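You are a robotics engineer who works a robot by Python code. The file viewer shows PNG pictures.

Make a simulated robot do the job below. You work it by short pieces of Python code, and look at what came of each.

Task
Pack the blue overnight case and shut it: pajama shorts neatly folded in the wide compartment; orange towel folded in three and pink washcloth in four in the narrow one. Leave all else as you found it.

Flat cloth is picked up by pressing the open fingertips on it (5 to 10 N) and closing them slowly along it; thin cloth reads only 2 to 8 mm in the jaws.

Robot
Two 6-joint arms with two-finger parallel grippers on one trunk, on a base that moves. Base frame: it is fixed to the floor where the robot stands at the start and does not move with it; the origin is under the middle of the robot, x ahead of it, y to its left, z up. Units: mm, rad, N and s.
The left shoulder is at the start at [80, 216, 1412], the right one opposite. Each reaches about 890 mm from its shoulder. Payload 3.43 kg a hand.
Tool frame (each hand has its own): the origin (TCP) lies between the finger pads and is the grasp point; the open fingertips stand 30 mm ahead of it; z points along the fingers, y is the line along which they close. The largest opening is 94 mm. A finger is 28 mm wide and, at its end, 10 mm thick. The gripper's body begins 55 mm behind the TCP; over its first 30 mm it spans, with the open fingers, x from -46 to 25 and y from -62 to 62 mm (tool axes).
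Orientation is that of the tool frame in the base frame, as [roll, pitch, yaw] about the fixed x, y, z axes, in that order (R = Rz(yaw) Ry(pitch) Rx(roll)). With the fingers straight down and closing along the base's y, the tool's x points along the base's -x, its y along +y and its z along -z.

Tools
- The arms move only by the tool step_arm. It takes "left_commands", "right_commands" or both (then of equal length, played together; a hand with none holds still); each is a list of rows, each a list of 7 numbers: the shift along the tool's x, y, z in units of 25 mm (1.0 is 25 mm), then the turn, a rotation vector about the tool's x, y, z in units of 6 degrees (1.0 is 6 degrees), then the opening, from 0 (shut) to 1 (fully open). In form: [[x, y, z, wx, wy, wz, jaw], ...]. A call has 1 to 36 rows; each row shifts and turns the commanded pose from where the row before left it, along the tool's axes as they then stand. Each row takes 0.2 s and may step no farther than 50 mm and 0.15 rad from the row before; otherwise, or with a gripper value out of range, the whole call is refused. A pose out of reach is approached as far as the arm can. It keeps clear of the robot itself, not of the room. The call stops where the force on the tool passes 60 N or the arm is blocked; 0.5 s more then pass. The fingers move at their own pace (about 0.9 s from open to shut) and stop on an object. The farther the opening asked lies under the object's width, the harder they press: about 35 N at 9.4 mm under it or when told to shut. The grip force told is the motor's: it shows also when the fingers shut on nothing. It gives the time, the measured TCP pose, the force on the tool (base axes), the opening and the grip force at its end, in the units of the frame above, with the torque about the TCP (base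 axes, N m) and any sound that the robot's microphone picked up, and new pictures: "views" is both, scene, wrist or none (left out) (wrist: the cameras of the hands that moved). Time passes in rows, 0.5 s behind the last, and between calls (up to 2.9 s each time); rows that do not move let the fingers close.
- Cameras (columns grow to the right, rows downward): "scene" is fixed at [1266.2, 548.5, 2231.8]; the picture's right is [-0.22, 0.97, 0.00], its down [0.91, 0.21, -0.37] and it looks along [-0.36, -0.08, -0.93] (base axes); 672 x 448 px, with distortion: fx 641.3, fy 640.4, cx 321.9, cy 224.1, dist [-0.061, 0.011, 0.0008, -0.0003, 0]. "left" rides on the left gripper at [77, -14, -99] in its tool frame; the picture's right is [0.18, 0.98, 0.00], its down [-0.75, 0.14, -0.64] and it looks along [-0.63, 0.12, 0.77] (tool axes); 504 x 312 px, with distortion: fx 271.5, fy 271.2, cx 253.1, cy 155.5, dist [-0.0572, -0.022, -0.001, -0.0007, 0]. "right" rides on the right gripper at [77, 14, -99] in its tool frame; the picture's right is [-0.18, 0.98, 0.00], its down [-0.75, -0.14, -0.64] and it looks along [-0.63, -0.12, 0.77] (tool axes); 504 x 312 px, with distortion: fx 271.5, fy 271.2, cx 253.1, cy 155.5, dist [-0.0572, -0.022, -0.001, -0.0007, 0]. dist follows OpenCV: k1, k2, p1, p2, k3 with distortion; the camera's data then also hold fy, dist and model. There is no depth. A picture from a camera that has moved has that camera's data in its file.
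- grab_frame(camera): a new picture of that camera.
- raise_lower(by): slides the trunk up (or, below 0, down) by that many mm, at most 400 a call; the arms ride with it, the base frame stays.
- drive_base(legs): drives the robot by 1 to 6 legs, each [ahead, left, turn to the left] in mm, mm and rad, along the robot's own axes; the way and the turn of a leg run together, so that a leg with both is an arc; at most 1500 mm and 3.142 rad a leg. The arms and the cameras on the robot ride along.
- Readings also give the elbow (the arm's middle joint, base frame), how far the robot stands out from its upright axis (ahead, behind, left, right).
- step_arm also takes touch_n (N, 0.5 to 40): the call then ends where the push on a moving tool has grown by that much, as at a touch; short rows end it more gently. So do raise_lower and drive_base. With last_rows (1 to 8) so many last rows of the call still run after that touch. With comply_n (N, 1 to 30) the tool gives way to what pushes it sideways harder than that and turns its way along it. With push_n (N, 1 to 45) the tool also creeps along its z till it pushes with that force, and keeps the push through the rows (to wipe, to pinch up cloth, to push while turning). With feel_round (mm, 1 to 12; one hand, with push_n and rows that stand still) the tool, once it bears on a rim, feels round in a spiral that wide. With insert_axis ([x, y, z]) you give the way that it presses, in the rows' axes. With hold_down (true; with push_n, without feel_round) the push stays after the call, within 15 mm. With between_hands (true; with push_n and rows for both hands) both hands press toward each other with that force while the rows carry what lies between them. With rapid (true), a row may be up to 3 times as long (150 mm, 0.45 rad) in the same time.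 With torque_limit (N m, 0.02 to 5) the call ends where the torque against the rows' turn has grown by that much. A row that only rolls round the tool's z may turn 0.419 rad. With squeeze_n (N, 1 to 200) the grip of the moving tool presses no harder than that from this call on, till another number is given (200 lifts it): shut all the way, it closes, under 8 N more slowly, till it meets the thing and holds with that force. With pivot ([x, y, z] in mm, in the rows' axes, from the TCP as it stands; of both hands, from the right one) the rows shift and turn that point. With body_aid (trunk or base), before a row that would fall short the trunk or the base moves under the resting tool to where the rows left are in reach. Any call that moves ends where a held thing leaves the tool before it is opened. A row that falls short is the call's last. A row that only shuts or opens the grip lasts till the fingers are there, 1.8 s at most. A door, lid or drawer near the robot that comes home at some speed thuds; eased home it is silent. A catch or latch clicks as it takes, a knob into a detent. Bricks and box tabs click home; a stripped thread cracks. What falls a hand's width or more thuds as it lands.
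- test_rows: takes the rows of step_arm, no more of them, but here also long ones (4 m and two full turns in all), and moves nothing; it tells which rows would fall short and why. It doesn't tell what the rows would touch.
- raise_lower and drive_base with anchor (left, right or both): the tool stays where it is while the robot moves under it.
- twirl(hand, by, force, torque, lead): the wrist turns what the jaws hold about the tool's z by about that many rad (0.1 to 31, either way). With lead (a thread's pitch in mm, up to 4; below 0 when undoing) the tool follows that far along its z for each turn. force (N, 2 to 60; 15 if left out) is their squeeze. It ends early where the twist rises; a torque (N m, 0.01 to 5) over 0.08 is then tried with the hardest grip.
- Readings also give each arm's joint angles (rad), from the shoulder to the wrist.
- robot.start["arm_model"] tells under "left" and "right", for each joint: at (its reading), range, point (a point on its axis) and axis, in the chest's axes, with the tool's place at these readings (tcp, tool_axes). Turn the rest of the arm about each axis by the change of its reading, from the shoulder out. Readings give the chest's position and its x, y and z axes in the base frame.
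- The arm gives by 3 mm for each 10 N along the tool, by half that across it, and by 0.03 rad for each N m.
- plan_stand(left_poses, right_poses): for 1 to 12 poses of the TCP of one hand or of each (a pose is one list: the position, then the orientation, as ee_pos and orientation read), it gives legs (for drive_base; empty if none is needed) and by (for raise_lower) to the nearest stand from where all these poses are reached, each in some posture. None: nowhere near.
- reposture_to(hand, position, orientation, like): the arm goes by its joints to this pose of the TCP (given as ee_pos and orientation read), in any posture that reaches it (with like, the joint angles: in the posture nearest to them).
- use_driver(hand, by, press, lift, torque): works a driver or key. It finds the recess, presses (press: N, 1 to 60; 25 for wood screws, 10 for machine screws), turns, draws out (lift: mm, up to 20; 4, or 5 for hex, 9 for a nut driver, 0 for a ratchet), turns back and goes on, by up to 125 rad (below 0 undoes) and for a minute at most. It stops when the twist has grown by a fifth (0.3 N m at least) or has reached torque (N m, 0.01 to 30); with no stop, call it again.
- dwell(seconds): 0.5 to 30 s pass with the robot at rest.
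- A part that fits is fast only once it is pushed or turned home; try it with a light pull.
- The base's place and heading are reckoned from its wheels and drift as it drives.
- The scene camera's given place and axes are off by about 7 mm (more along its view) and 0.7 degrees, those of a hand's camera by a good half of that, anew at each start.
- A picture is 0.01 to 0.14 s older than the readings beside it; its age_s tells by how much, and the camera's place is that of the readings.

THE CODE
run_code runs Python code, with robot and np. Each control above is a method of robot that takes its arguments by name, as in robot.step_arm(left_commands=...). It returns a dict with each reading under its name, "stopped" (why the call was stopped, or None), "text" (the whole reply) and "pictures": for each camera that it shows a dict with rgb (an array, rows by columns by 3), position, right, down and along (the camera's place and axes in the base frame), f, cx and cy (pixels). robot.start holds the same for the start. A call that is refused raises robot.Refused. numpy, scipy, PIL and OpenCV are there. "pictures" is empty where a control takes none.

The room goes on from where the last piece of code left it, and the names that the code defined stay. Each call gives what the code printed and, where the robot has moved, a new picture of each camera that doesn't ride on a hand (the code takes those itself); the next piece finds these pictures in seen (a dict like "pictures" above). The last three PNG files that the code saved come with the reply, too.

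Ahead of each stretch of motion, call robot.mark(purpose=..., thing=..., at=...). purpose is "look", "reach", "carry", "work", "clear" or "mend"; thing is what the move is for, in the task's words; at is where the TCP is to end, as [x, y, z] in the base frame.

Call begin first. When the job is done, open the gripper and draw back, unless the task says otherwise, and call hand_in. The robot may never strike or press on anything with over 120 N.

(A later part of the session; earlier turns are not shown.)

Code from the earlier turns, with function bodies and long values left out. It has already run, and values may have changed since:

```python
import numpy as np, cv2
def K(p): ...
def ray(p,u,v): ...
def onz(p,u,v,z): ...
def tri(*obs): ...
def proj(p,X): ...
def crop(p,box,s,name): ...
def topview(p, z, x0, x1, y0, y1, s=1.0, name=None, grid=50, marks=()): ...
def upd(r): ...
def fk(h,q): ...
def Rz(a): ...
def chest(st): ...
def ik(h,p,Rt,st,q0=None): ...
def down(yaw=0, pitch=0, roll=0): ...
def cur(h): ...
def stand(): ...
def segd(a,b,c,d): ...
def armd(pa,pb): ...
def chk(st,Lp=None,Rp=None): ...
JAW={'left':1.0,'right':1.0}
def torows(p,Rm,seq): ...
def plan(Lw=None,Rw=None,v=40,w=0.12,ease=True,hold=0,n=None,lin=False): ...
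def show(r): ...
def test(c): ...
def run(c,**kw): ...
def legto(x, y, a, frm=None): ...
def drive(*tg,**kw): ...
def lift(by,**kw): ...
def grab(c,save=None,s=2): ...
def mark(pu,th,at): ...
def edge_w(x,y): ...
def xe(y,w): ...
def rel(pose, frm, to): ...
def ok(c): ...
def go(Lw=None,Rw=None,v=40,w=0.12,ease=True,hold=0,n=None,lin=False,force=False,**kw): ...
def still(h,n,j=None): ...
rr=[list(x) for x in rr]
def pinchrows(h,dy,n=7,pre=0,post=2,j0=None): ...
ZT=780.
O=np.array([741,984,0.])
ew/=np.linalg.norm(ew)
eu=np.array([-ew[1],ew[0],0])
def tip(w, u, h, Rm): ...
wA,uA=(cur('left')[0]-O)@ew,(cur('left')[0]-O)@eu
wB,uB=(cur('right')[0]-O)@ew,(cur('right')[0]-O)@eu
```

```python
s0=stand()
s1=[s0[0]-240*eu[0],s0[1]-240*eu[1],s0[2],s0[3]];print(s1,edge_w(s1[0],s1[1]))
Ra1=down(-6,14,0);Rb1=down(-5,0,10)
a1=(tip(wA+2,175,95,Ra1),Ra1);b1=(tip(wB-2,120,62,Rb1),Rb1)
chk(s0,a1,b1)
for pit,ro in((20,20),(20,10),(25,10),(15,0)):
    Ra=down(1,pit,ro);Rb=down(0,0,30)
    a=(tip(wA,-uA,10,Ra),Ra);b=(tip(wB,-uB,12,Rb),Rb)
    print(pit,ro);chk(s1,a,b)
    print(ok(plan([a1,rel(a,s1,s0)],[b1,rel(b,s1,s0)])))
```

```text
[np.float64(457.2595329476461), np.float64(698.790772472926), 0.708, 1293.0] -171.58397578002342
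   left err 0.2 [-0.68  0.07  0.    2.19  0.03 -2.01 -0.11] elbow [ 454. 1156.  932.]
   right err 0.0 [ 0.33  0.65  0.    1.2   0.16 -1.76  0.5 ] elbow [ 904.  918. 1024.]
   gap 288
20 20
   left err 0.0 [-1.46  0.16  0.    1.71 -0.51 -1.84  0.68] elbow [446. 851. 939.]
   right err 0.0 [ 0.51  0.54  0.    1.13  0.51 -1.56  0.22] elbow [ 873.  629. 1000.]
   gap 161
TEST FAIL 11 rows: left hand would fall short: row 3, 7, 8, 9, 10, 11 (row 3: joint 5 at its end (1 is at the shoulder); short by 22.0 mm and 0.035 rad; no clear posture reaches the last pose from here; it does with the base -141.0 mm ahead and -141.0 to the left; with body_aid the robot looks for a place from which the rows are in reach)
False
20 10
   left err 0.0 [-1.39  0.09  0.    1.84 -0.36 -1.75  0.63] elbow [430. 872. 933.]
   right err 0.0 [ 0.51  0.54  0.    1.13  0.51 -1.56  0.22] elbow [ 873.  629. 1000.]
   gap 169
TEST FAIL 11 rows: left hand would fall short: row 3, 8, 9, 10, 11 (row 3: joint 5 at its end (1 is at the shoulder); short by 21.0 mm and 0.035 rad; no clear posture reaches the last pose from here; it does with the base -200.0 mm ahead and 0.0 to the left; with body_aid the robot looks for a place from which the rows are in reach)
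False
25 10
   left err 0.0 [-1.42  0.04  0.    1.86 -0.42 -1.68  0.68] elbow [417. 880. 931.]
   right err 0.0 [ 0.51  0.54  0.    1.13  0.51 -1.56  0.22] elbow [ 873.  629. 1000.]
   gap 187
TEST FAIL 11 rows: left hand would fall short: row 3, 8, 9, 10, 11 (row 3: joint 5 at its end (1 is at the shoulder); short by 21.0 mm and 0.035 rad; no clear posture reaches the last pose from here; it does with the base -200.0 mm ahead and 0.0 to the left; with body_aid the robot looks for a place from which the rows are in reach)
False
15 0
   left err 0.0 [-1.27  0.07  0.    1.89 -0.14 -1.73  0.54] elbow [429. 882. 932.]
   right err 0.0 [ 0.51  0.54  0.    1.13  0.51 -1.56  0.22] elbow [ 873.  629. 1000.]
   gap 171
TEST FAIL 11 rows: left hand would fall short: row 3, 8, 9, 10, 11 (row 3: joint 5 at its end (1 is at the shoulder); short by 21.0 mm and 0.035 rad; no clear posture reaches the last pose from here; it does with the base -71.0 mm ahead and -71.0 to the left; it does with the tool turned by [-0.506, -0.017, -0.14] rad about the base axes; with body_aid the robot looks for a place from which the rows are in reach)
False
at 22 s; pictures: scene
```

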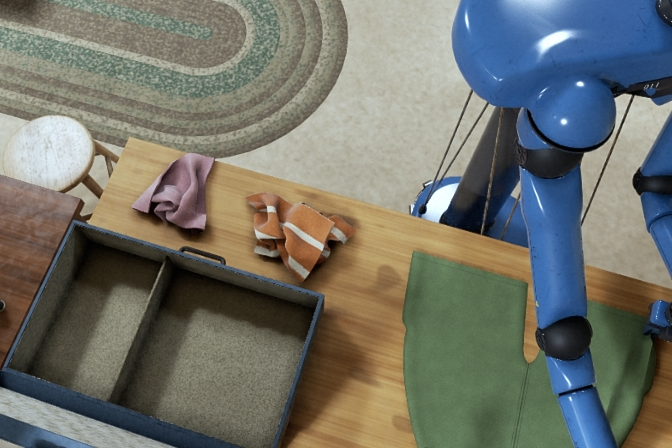

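```python
Ra1=down(-6,24,0)
a1=(tip(wA+2,175,90,Ra1),Ra1)
for y,hd,w in ((699,40.6,-171),(660,28,-171),(620,28,-171),(580,36,-171),(560,30,-171),(620,20,-165),(540,40,-171)):
  for pit,ro in((22,10),):
    s1=[xe(y,w),y,np.radians(hd),1293]
    Ra=down(1,pit,ro);Rb=down(0,5,30)
    a=(tip(wA,-uA,10,Ra),Ra);b=(tip(wB,-uB,12,Rb),Rb)
    print(y,hd,pit,ro);chk(s1,a,b)
    print(ok(plan([a1,rel(a,s1,s0)],[b1,rel(b,s1,s0)])))
```

```text
699 40.6 22 10
   left err 0.0 [-1.4   0.07  0.    1.85 -0.39 -1.72  0.65] elbow [425. 875. 932.]
   right err 0.0 [ 0.51  0.48  0.    1.23  0.5  -1.52  0.2 ] elbow [855. 627. 987.]
   gap 163
TEST FAIL 11 rows: left hand would fall short: row 8, 9, 10, 11 (row 8: the arm would meet the robot's body; short by 30.0 mm and 0.035 rad; no clear posture reaches the last pose from here; it does with the base -200.0 mm ahead and 0.0 to the left; with body_aid the robot looks for a place from which the rows are in reach)
False
660 28 22 10
   left err 0.0 [-1.21 -0.07  0.    2.01 -0.39 -1.75  0.67] elbow [432. 881. 927.]
   right err 0.0 [ 0.16  0.67  0.    0.91  0.48 -1.34  0.25] elbow [ 868.  589. 1030.]
   gap 201
TEST FAIL 10 rows: left hand would fall short: row 8, 9, 10 (row 8: the arm would meet the robot's body; short by 14.0 mm and 0.035 rad; no clear posture reaches the last pose from here; it does with the base -100.0 mm ahead and 0.0 to the left; it does with the tool turned by [-0.471, -0.122, -0.192] rad about the base axes; with body_aid the robot looks for a place from which the rows are in reach)
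False
620 28 22 10
   left err 0.0 [-1.1  -0.14  0.    2.07 -0.37 -1.71  0.57] elbow [411. 855. 927.]
   right err 0.0 [ 0.1   0.75  0.    0.76  0.47 -1.25  0.28] elbow [ 877.  571. 1051.]
   gap 226
TEST FAIL 12 rows: left hand would fall short: row 11, 12 (row 11: the arm would meet the robot's body; short by 21.0 mm and 0.052 rad; no clear posture reaches the last pose from here; it does with the base -100.0 mm ahead and 0.0 to the left; it does with the tool turned by [-0.244, -0.052, -0.105] rad about the base axes; with body_aid the robot looks for a place from which the rows are in reach)
False
580 36 22 10
   left err 0.0 [-1.05 -0.12  0.    2.05 -0.32 -1.65  0.4 ] elbow [382. 804. 927.]
   right err 0.0 [ 0.2   0.7   0.    0.85  0.46 -1.27  0.33] elbow [ 880.  561. 1038.]
   gap 232
True
560 30 22 10
   left err 0.0 [-0.93 -0.19  0.    2.12 -0.32 -1.64  0.39] elbow [380. 800. 928.]
   right err 0.0 [ 0.05  0.9   0.    0.47  0.48 -1.09  0.28] elbow [ 898.  553. 1094.]
   gap 267
True
620 20 22 10
   left err 0.0 [-1.05 -0.22  0.    2.14 -0.39 -1.74  0.65] elbow [428. 877. 929.]
   right err 0.0 [-0.06  0.93  0.    0.41  0.5  -1.09  0.21] elbow [ 893.  570. 1104.]
   gap 255
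True
540 40 22 10
   left err 0.0 [-0.96 -0.11  0.    2.05 -0.27 -1.61  0.26] elbow [365. 758. 927.]
   right err 0.0 [ 0.23  0.73  0.    0.79  0.45 -1.23  0.36] elbow [ 887.  548. 1046.]
   gap 249
True
at 22 s; pictures: scene
```

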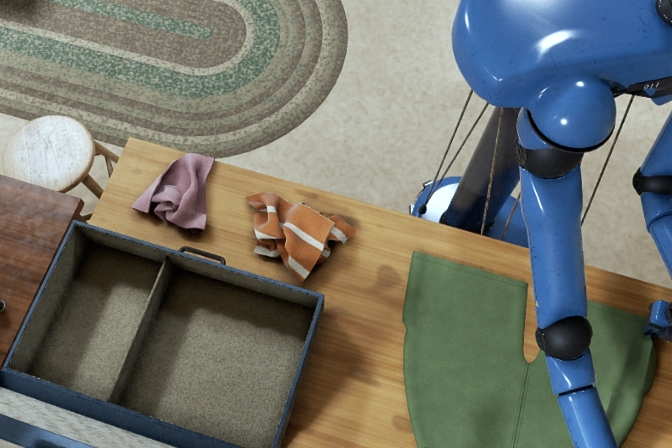

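```python
Ra1=down(-5,24,0);Rb1=down(-5,6,20)
a1=(tip(wA+3,178,92,Ra1),Ra1);b1=(tip(wB-2,116,64,Rb1),Rb1)
Ra0=down(-7,12,0);Rb0=down(-6,2,8)
a0=(tip(wA+1,240,42,Ra0),Ra0);b0=(tip(wB-1,137,30,Rb0),Rb0)
mark('work','pajama shorts',tip(wA,-uA,10,down(1,22,10)))
go([a0,a1],[b0,b1],v=22,w=.08)
L4=grab('left','a.png');R4=grab('right','b.png')
```

```text
left: [770.2, 1159.3, 896.4] o[3.14, 0.41, 3.054] F[0.9, 1.5, 0.6] w4.2 g8.2
right: [1196.5, 1058.3, 866.3] o[2.801, 0.103, 3.051] F[-2.8, -1.7, -1.2] w8.2 g15.0
stand [472.6, 938.2, 0.708] chest z 1292.9 t 23.8 stopped: None
  | left joints allow a turn about the tool's z of: [2.793, -2.967]
  | right joints allow a turn about the tool's z of: [2.443, -3.316]
at 24 s; pictures: scene, a.png, b.png
```

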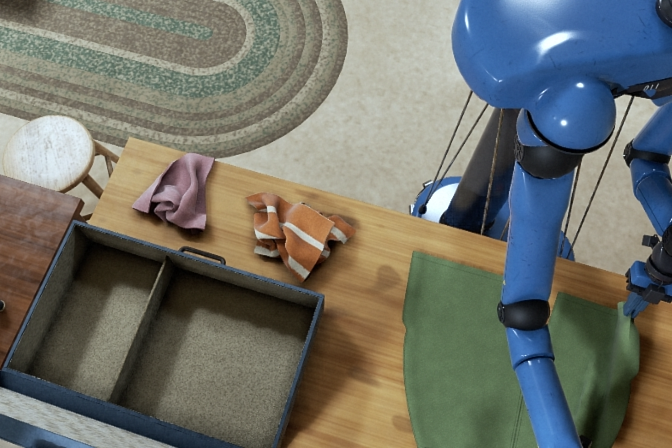

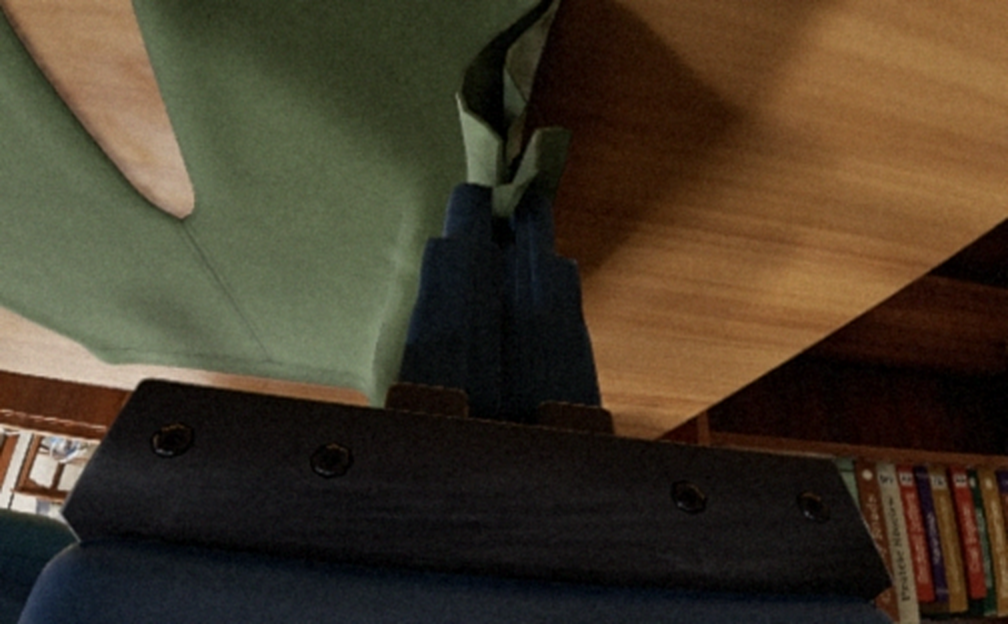

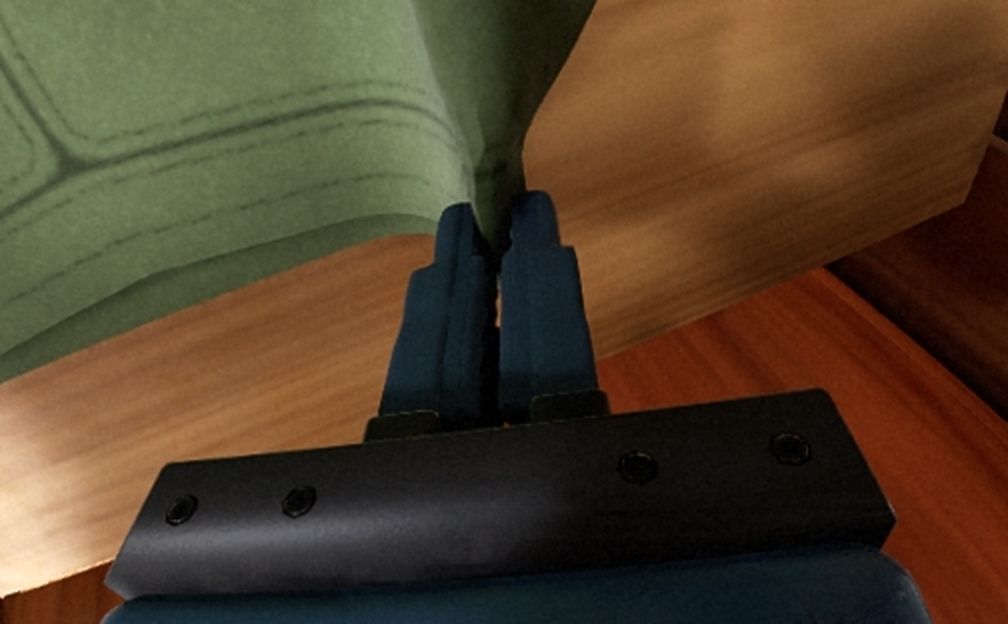

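```python
s0=stand()
drive((s0[0]-210*eu[0],s0[1]-210*eu[1],np.degrees(s0[2])))
s1=[xe(575,-171),575,np.radians(37),stand()[3]]
chk(s1,cur('left'),cur('right'))
L4=grab('left','a.png');R4=grab('right','b.png')
```

```text
left: [753.8, 950.0, 895.8] o[-3.14, 0.41, 3.058] F[0.0, -0.4, 0.3] w4.2 g8.5
right: [1180.5, 849.8, 866.1] o[2.803, 0.103, 3.053] F[-1.1, -1.9, -1.4] w8.2 g14.7
stand [455.5, 727.4, 0.703] chest z 1292.9 t 26.1 stopped: None
   left err 0.0 [-0.14  0.04  0.    2.15  0.23 -1.84 -0.49] elbow [428. 820. 930.]
   right err 0.0 [ 0.07  0.82  0.    0.82  0.21 -1.36  0.63] elbow [ 887.  610. 1072.]
   gap 391
at 26 s; pictures: scene, a.png, b.png
```

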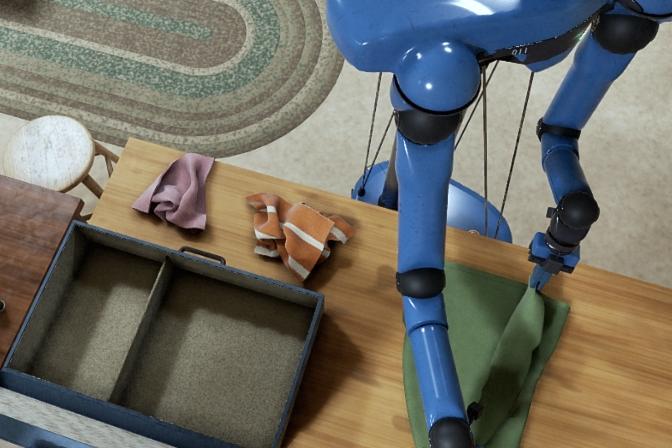

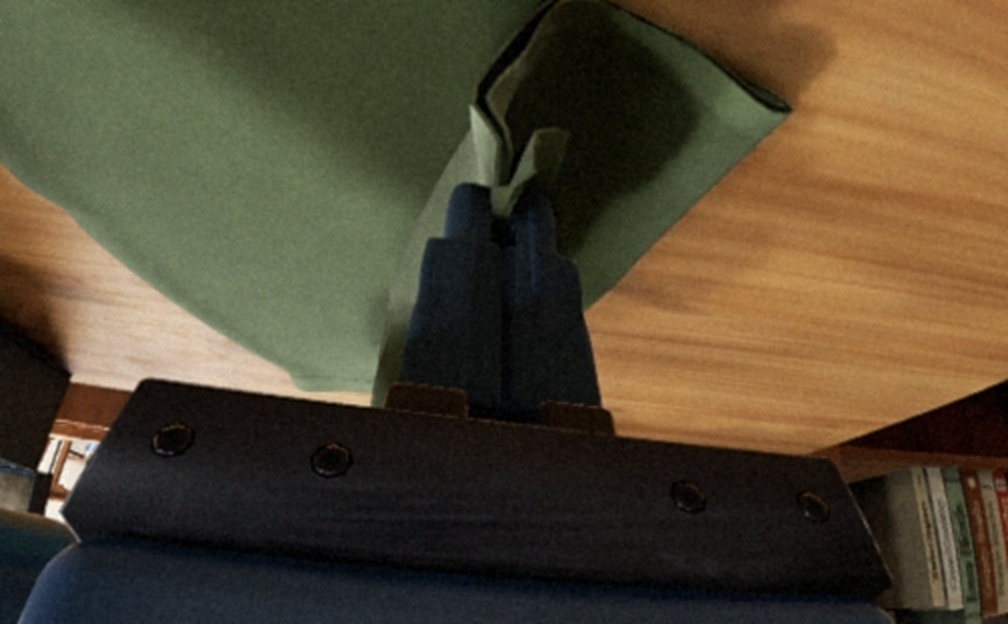

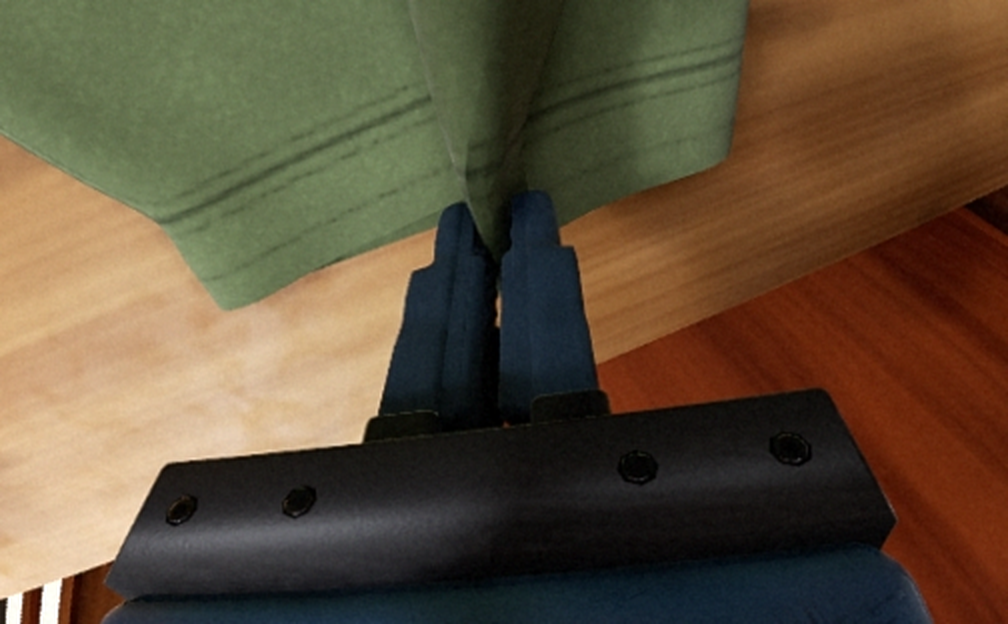

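```python
drive((s1[0],s1[1],37),anchor='both')
L4=grab('left');R4=grab('right')
topview(L4,784,650,1100,550,1150,1.5,'a.png',50)
topview(R4,784,1000,1350,600,1150,1.5,'b.png',50)
```

```text
left: [753.1, 949.4, 895.7] o[-3.142, 0.414, 3.061] F[1.5, -0.4, 0.9] w4.2 g8.3
right: [1180.7, 850.7, 865.9] o[2.8, 0.101, 3.06] F[-4.2, 0.5, -0.7] w8.2 g14.9
stand [452.7, 576.9, 0.654] chest z 1292.9 t 30.2 stopped: None
at 30 s; pictures: scene, a.png, b.png
```

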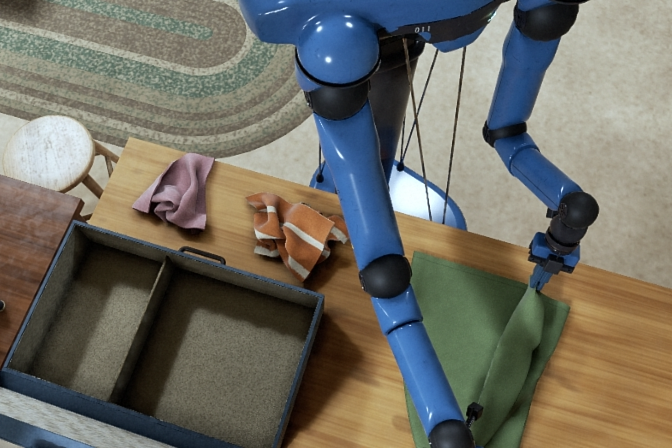

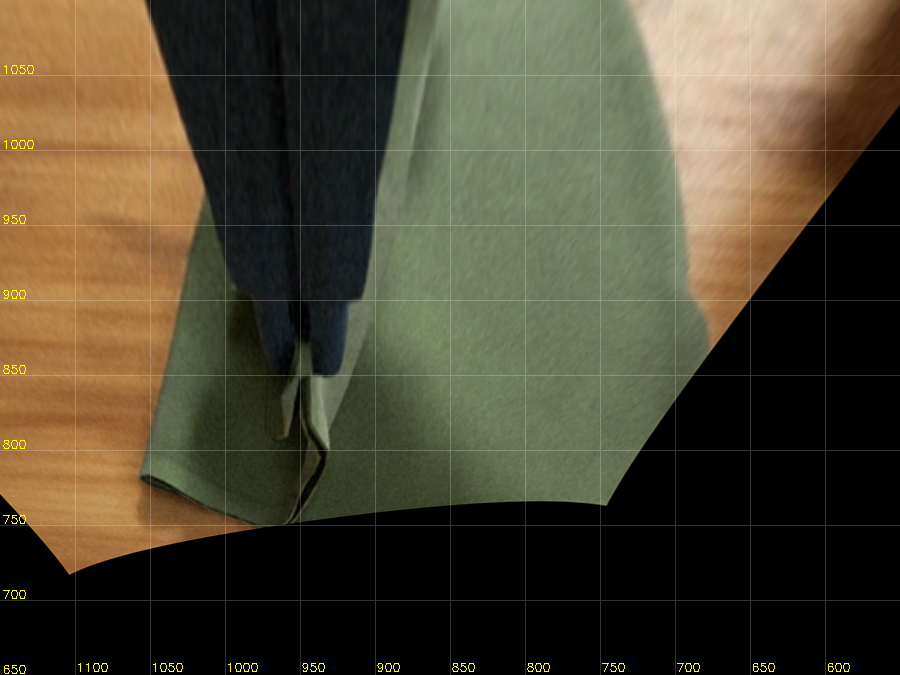

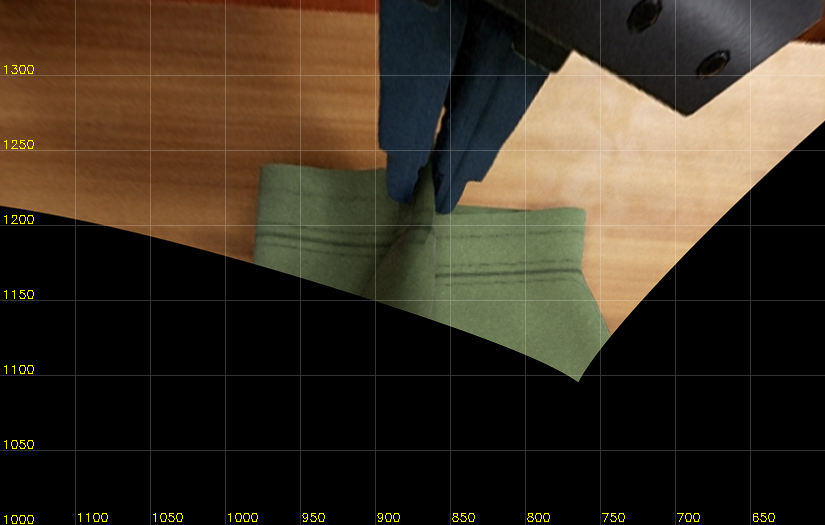

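```python
Ra=down(1,20,14);Rb=down(0,5,30)
Ram=down(-2,23,7);Rbm=down(-2,6,25)
go([(tip(wA+1,-170,65,Ram),Ram),(tip(wA,-260,18,Ra),Ra)],[(tip(wB-2,-122,42,Rbm),Rbm),(tip(wB-2,-143,20,Rb),Rb)],v=24,w=.08)
L5=grab('left','a.png');R5=grab('right','b.png')
```

```text
TEST FAIL 13 rows: left hand would fall short: row 13 (row 13: the arm would meet the robot's body; short by 8.0 mm and 0.017 rad; no clear posture reaches the last pose from here; it does with the base -100.0 mm ahead and 0.0 to the left; it does with the tool turned by [-0.244, 0.0, -0.087] rad about the base axes; with body_aid the robot looks for a place from which the rows are in reach)
Traceback (most recent call last):
  File "code21", line 4, in <module>
    go([(tip(wA+1,-170,65,Ram),Ram),(tip(wA,-260,18,Ra),Ra)],[(tip(wB-2,-122,42,Rbm),Rbm),(tip(wB-2,-143,20,Rb),Rb)],v=24,w=.08)
    ~~^^^^^^^^^^^^^^^^^^^^^^^^^^^^^^^^^^^^^^^^^^^^^^^^^^^^^^^^^^^^^^^^^^^^^^^^^^^^^^^^^^^^^^^^^^^^^^^^^^^^^^^^^^^^^^^^^^^^^^^^^^
  File "code10", line 8, in go
    if not ok(c) and not force: raise RuntimeError('would fall short')
                                ^^^^^^^^^^^^^^^^^^^^^^^^^^^^^^^^^^^^^^
RuntimeError: would fall short
at 30 s; pictures: scene
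```

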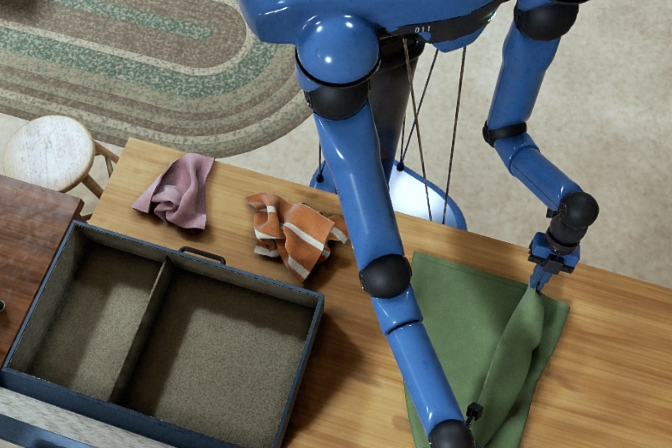

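```python
Ra=down(1,18,5);Ram=down(-2,22,3)
go([(tip(wA+1,-170,65,Ram),Ram),(tip(wA,-260,18,Ra),Ra)],[(tip(wB-2,-122,42,Rbm),Rbm),(tip(wB-2,-143,20,Rb),Rb)],v=24,w=.08)
L5=grab('left','a.png');R5=grab('right','b.png')
```

```text
left: [741.9, 720.3, 826.6] o[3.054, 0.319, -3.128] F[0.1, 1.1, 2.6] w4.4 g9.1
right: [1182.3, 797.3, 826.1] o[2.62, 0.086, -3.14] F[-1.0, -0.6, -0.2] w6.3 g8.1
stand [452.7, 577.0, 0.654] chest z 1292.9 t 33.3 stopped: None
  | left joints allow a turn about the tool's z of: [3.142, -2.618]
  | right joints allow a turn about the tool's z of: [2.618, -3.316]
at 33 s; pictures: scene, a.png, b.png
```

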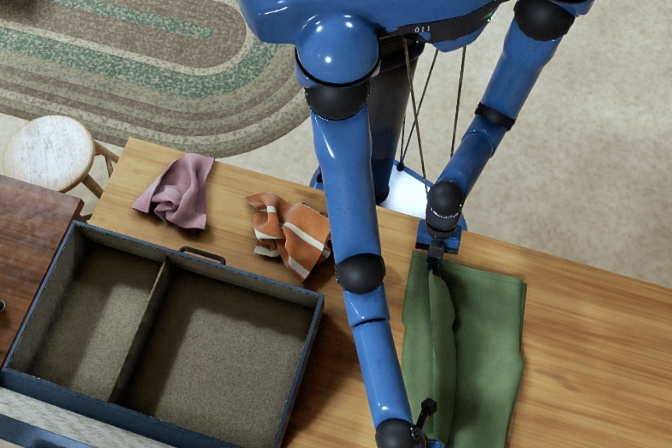

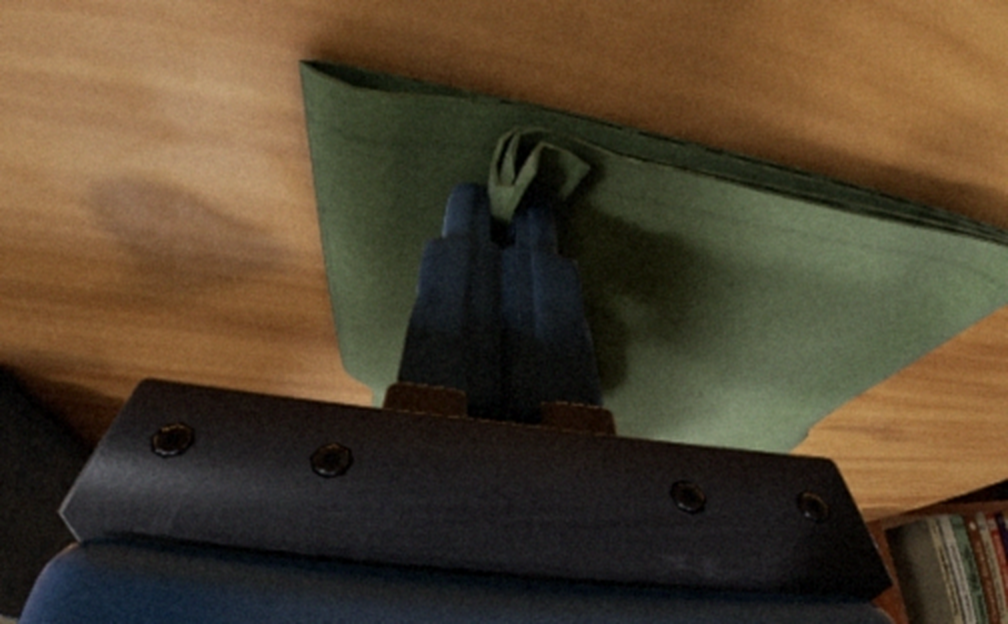

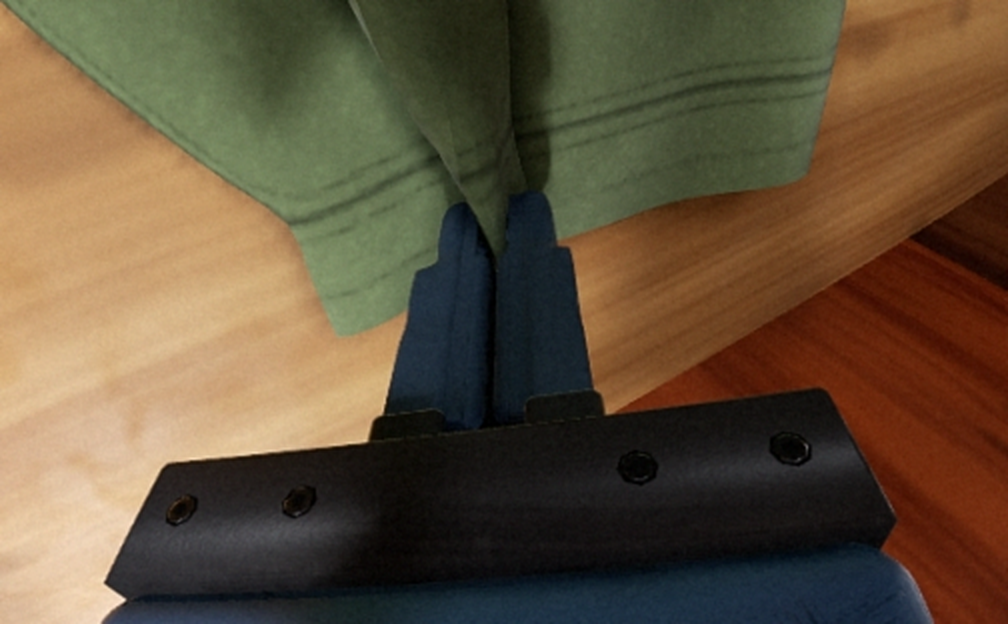

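```python
mark('clear','pajama shorts',tip(wA,-330,70,down(0,22,-16)))
R_a=[down(1,18,3),down(0,16,-10),down(0,22,-16)];R_b=[down(0,5,22),down(0,4,8),down(0,8,0)]
go([(tip(wA,-270,19,R_a[0]),R_a[0],.3),(tip(wA,-325,19,R_a[1]),R_a[1],.3),(tip(wA,-340,65,R_a[2]),R_a[2],.3)],
   [(tip(wB-2,-153,25,R_b[0]),R_b[0],.3),(tip(wB-4,-212,21,R_b[1]),R_b[1],.3),(tip(wB-10,-230,70,R_b[2]),R_b[2],.3)],v=14,w=.06)
L5=grab('left','a.png');R5=grab('right','b.png')
```

```text
left: [734.8, 650.9, 872.3] o[-2.859, 0.375, -3.136] F[0.3, 1.7, 1.5] w28.7 g0.1
right: [1166.4, 725.7, 879.3] o[3.138, 0.147, -3.14] F[-1.3, 0.9, -1.0] w28.3 g0.1
stand [452.7, 576.9, 0.654] chest z 1292.9 t 36.4 stopped: None
  | left joints allow a turn about the tool's z of: [3.316, -2.618]
  | right joints allow a turn about the tool's z of: [2.443, -3.491]
at 36 s; pictures: scene, a.png, b.png
```

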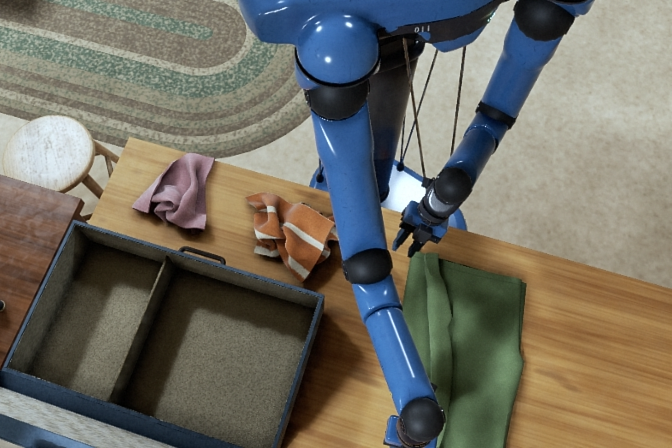

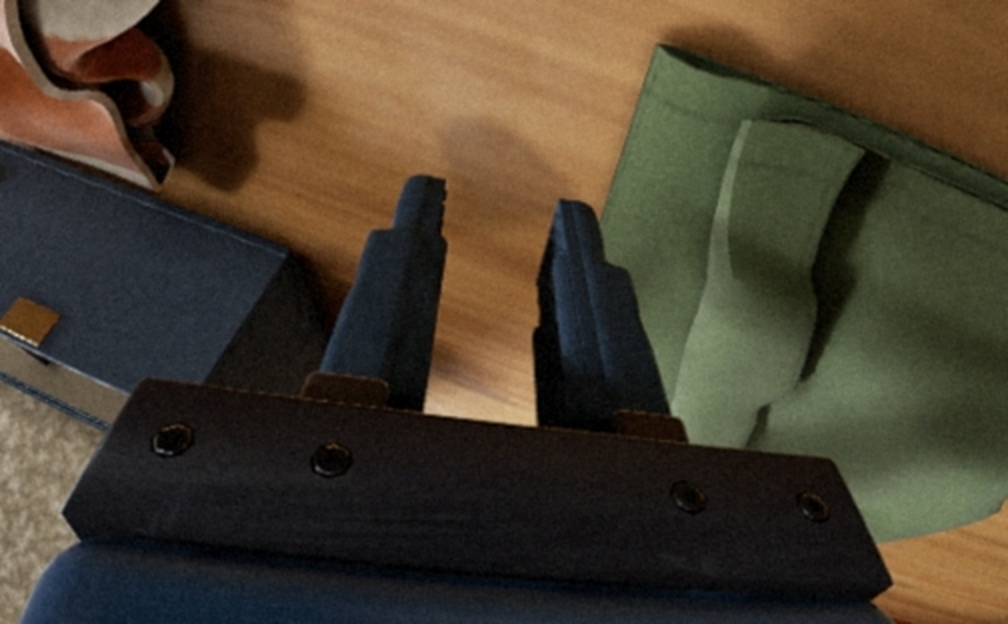

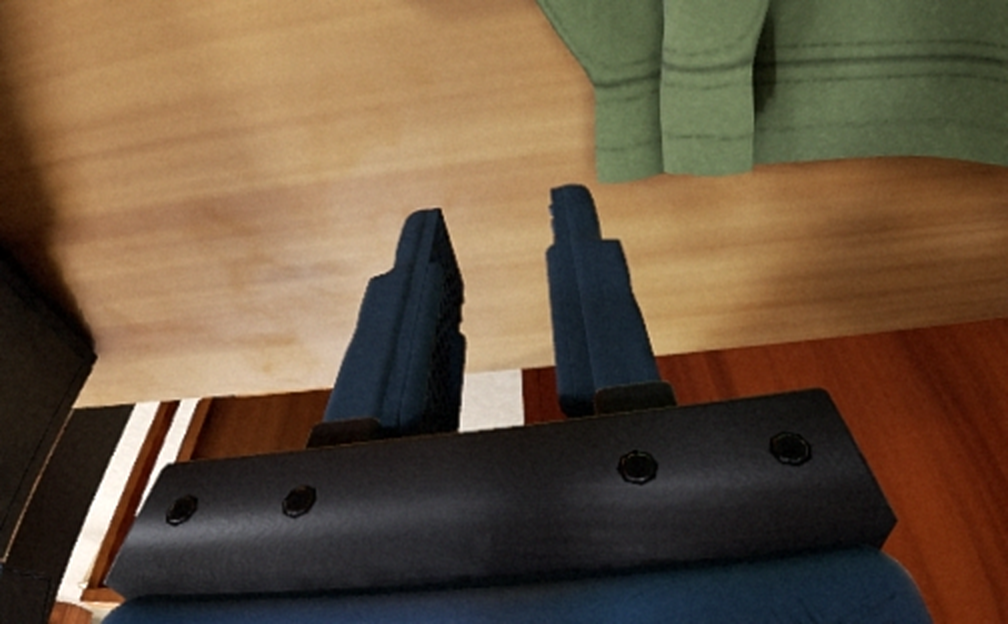

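```python
S2=seen['scene']
topview(S2,790,650,1250,550,1100,1.6,'a.png',50)
topview(L5,790,650,1100,550,1000,2,'b.png',50)
topview(R5,790,1050,1300,600,1000,2,'c.png',50)
```

```text
at 36 s; pictures: a.png, b.png, c.png
```

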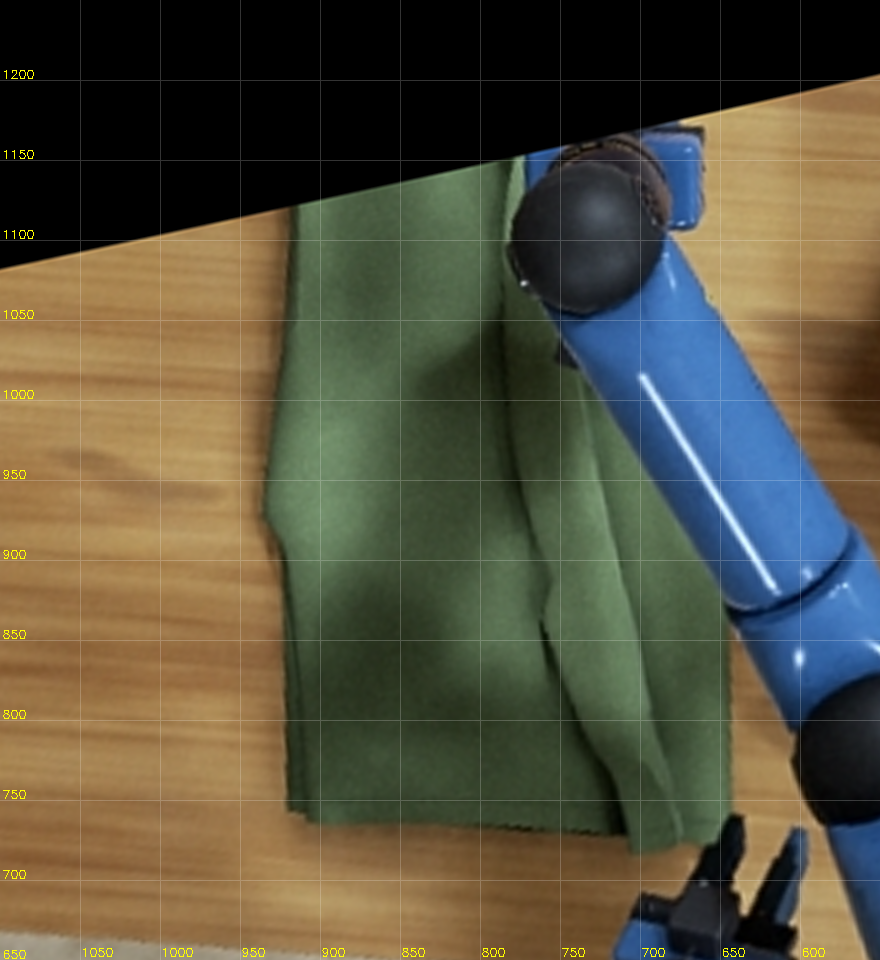

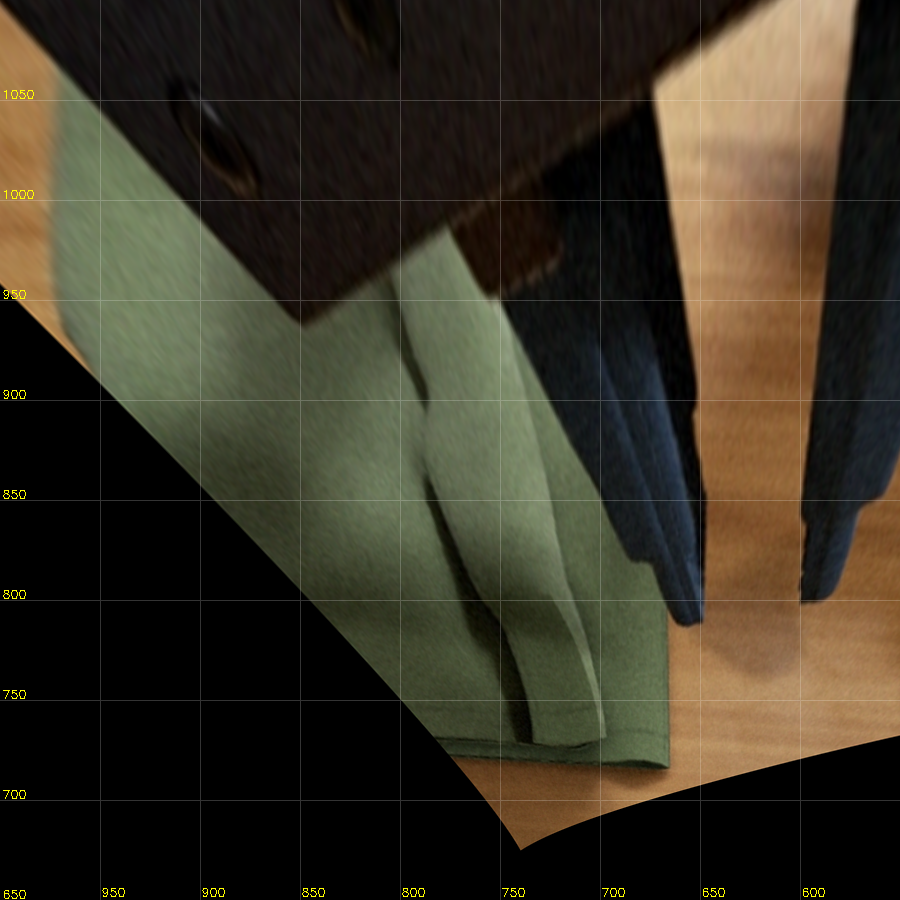

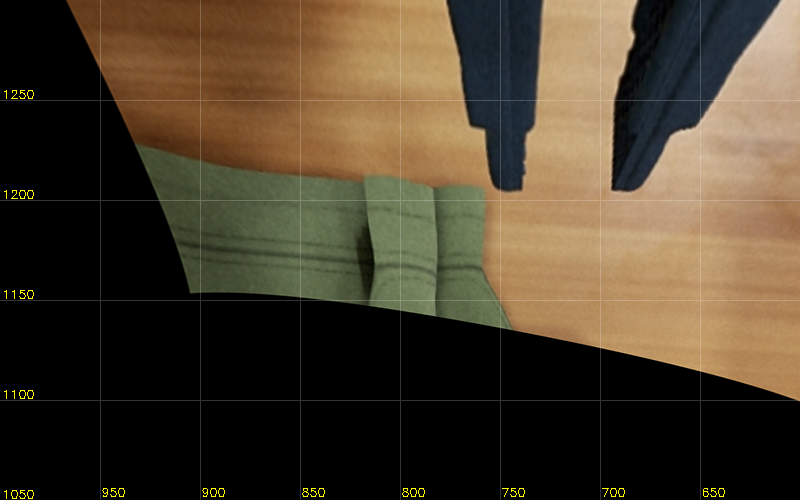

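```python
def at(pt,Rm,off=(0,0,30)): return np.array(pt,float)-Rm@np.array(off,float)
Rw=down(8,0,-12);off=(0,54,30)
Rl=down(-4,20,0)
mark('mend','pajama shorts',at((983,680,787.5),Rw,off))
go([([760,820,890],Rl,.6),([790,980,890],Rl,.6)],[(at((1060,815,845),Rw,off),down(4,4,-6),.8),(at((962,834,806),Rw,off),Rw,1)],v=35)
R6=grab('right','a.png')
```

```text
TEST FAIL 12 rows: right hand would fall short: row 9, 11 (row 9: joint 5 at its end (1 is at the shoulder); short by 22.0 mm and 0.035 rad; no clear posture reaches the last pose from here; it does with the base -71.0 mm ahead and 71.0 to the left; it does with the tool turned by [0.262, 0.035, 0.0] rad about the base axes; with body_aid the robot looks for a place from which the rows are in reach)
Traceback (most recent call last):
  File "code25", line 6, in <module>
    go([([760,820,890],Rl,.6),([790,980,890],Rl,.6)],[(at((1060,815,845),Rw,off),down(4,4,-6),.8),(at((962,834,806),Rw,off),Rw,1)],v=35)
    ~~^^^^^^^^^^^^^^^^^^^^^^^^^^^^^^^^^^^^^^^^^^^^^^^^^^^^^^^^^^^^^^^^^^^^^^^^^^^^^^^^^^^^^^^^^^^^^^^^^^^^^^^^^^^^^^^^^^^^^^^^^^^^^^^^^^
  File "code10", line 8, in go
    if not ok(c) and not force: raise RuntimeError('would fall short')
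                                ^^^^^^^^^^^^^^^^^^^^^^^^^^^^^^^^^^^^^^
RuntimeError: would fall short
at 36 s; pictures: scene
```

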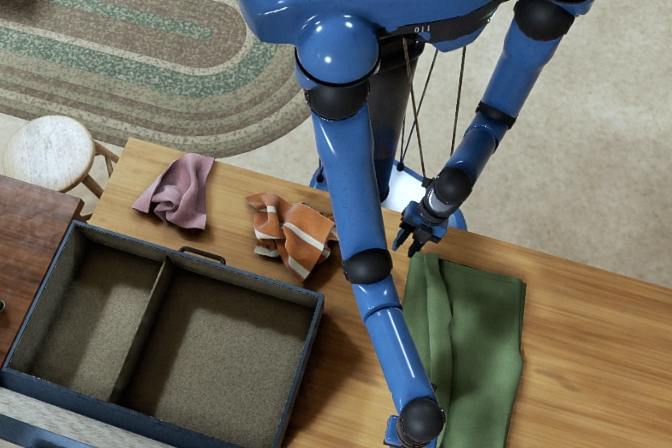

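```python
Rw=down(8,10,-10);off=(11,54,30)
for y in (834,680): chk(stand(),None,(at((962,y,790),Rw,off),Rw))
go([([760,820,890],Rl,.6),([790,980,890],Rl,.6)],[(at((1060,815,845),Rw,off),down(4,10,-5),.8),(at((955,836,803),Rw,off),Rw,1)],v=35)
R6=grab('right','a.png')
```

```text
right err 0.0 [-0.25  0.32  0.    1.58 -0.26 -1.89  0.7 ] elbow [740. 572. 959.]
   right err 0.0 [ 0.02  0.04  0.    1.97 -0.25 -1.92  0.41] elbow [688. 484. 930.]
left: [790.0, 979.9, 890.9] o[-3.14, 0.354, 3.068] F[0.9, 1.6, 2.0] w55.5 g0.0
right: [965.4, 789.4, 844.2] o[-2.969, 0.173, -3.005] F[0.4, 0.3, -0.3] w92.5 g0.1
stand [452.7, 576.9, 0.654] chest z 1292.9 t 39.3 stopped: None
  | left joints allow a turn about the tool's z of: [2.443, -3.491]
  | right joints allow a turn about the tool's z of: [2.269, -3.665]
at 39 s; pictures: scene, a.png
```

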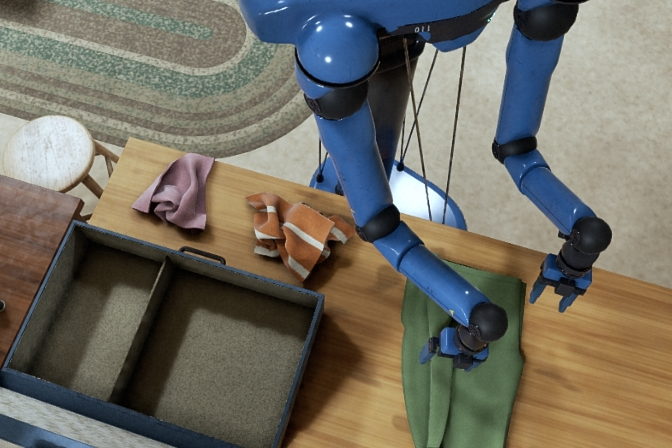

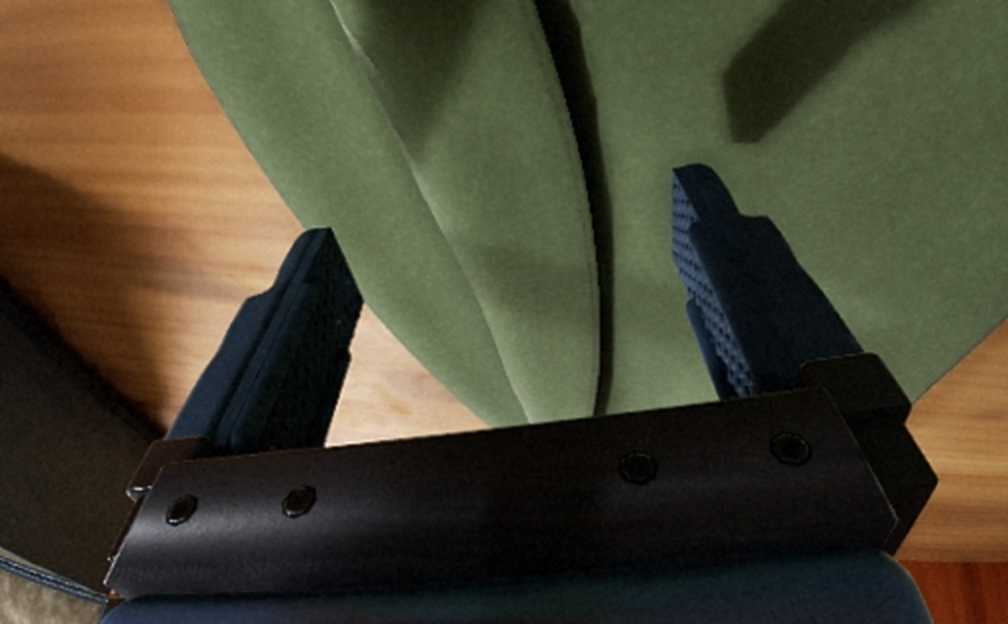

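```python
go(None,[(at((956,826,787),Rw,off),Rw),(at((965,765,787),Rw,off),Rw)],v=12,lin=True)
R6=grab('right','a.png')
```

```text
left: [790.1, 980.0, 890.5] o[-3.142, 0.353, 3.07] F[0.6, 1.8, 2.2] w55.5 g0.0
right: [976.0, 718.4, 826.8] o[-2.971, 0.173, -3.005] F[-0.5, 0.5, -1.4] w92.5 g0.1
stand [452.7, 576.9, 0.654] chest z 1292.9 t 41.6 stopped: None
  | right joints allow a turn about the tool's z of: [2.269, -3.491]
at 42 s; pictures: scene, a.png
```

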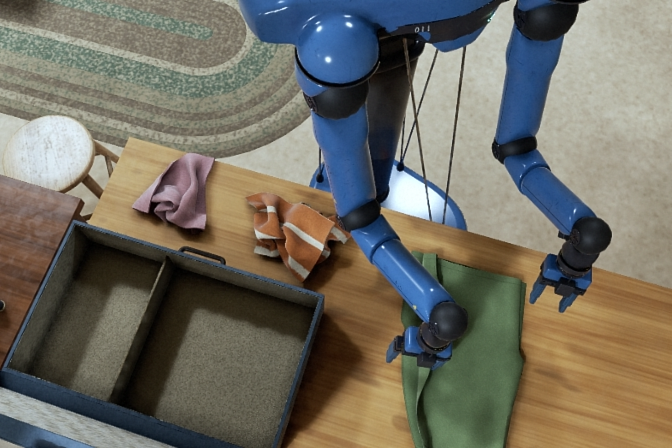

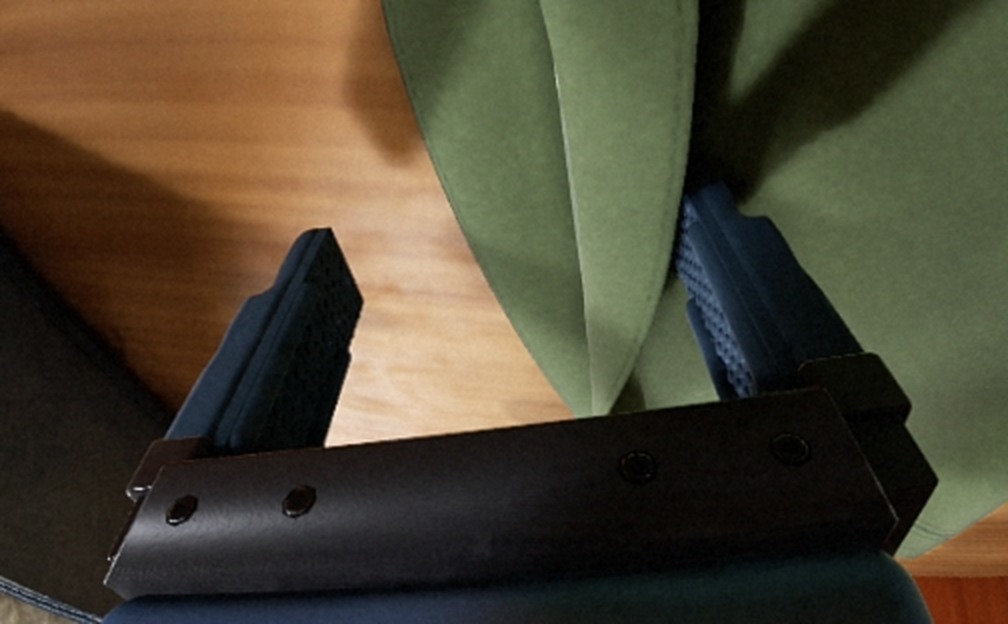

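```python
go(None,[(at((972,715,789),Rw,off),Rw),(at((977,680,790),Rw,off),Rw)],v=12,lin=True)
R6=grab('right','a.png')
S2=grab('scene');topview(S2,790,650,1250,550,1100,1.6,'b.png',50)
```

```text
left: [790.2, 980.0, 890.5] o[-3.142, 0.353, 3.07] F[0.7, 1.8, 2.3] w55.5 g0.1
right: [988.0, 633.0, 830.9] o[-2.962, 0.173, -3.005] F[0.0, -0.2, 0.0] w92.5 g0.0
stand [452.7, 576.9, 0.654] chest z 1292.9 t 44.2 stopped: None
  | right joints allow a turn about the tool's z of: [2.618, -3.316]
at 44 s; pictures: scene, a.png, b.png
```

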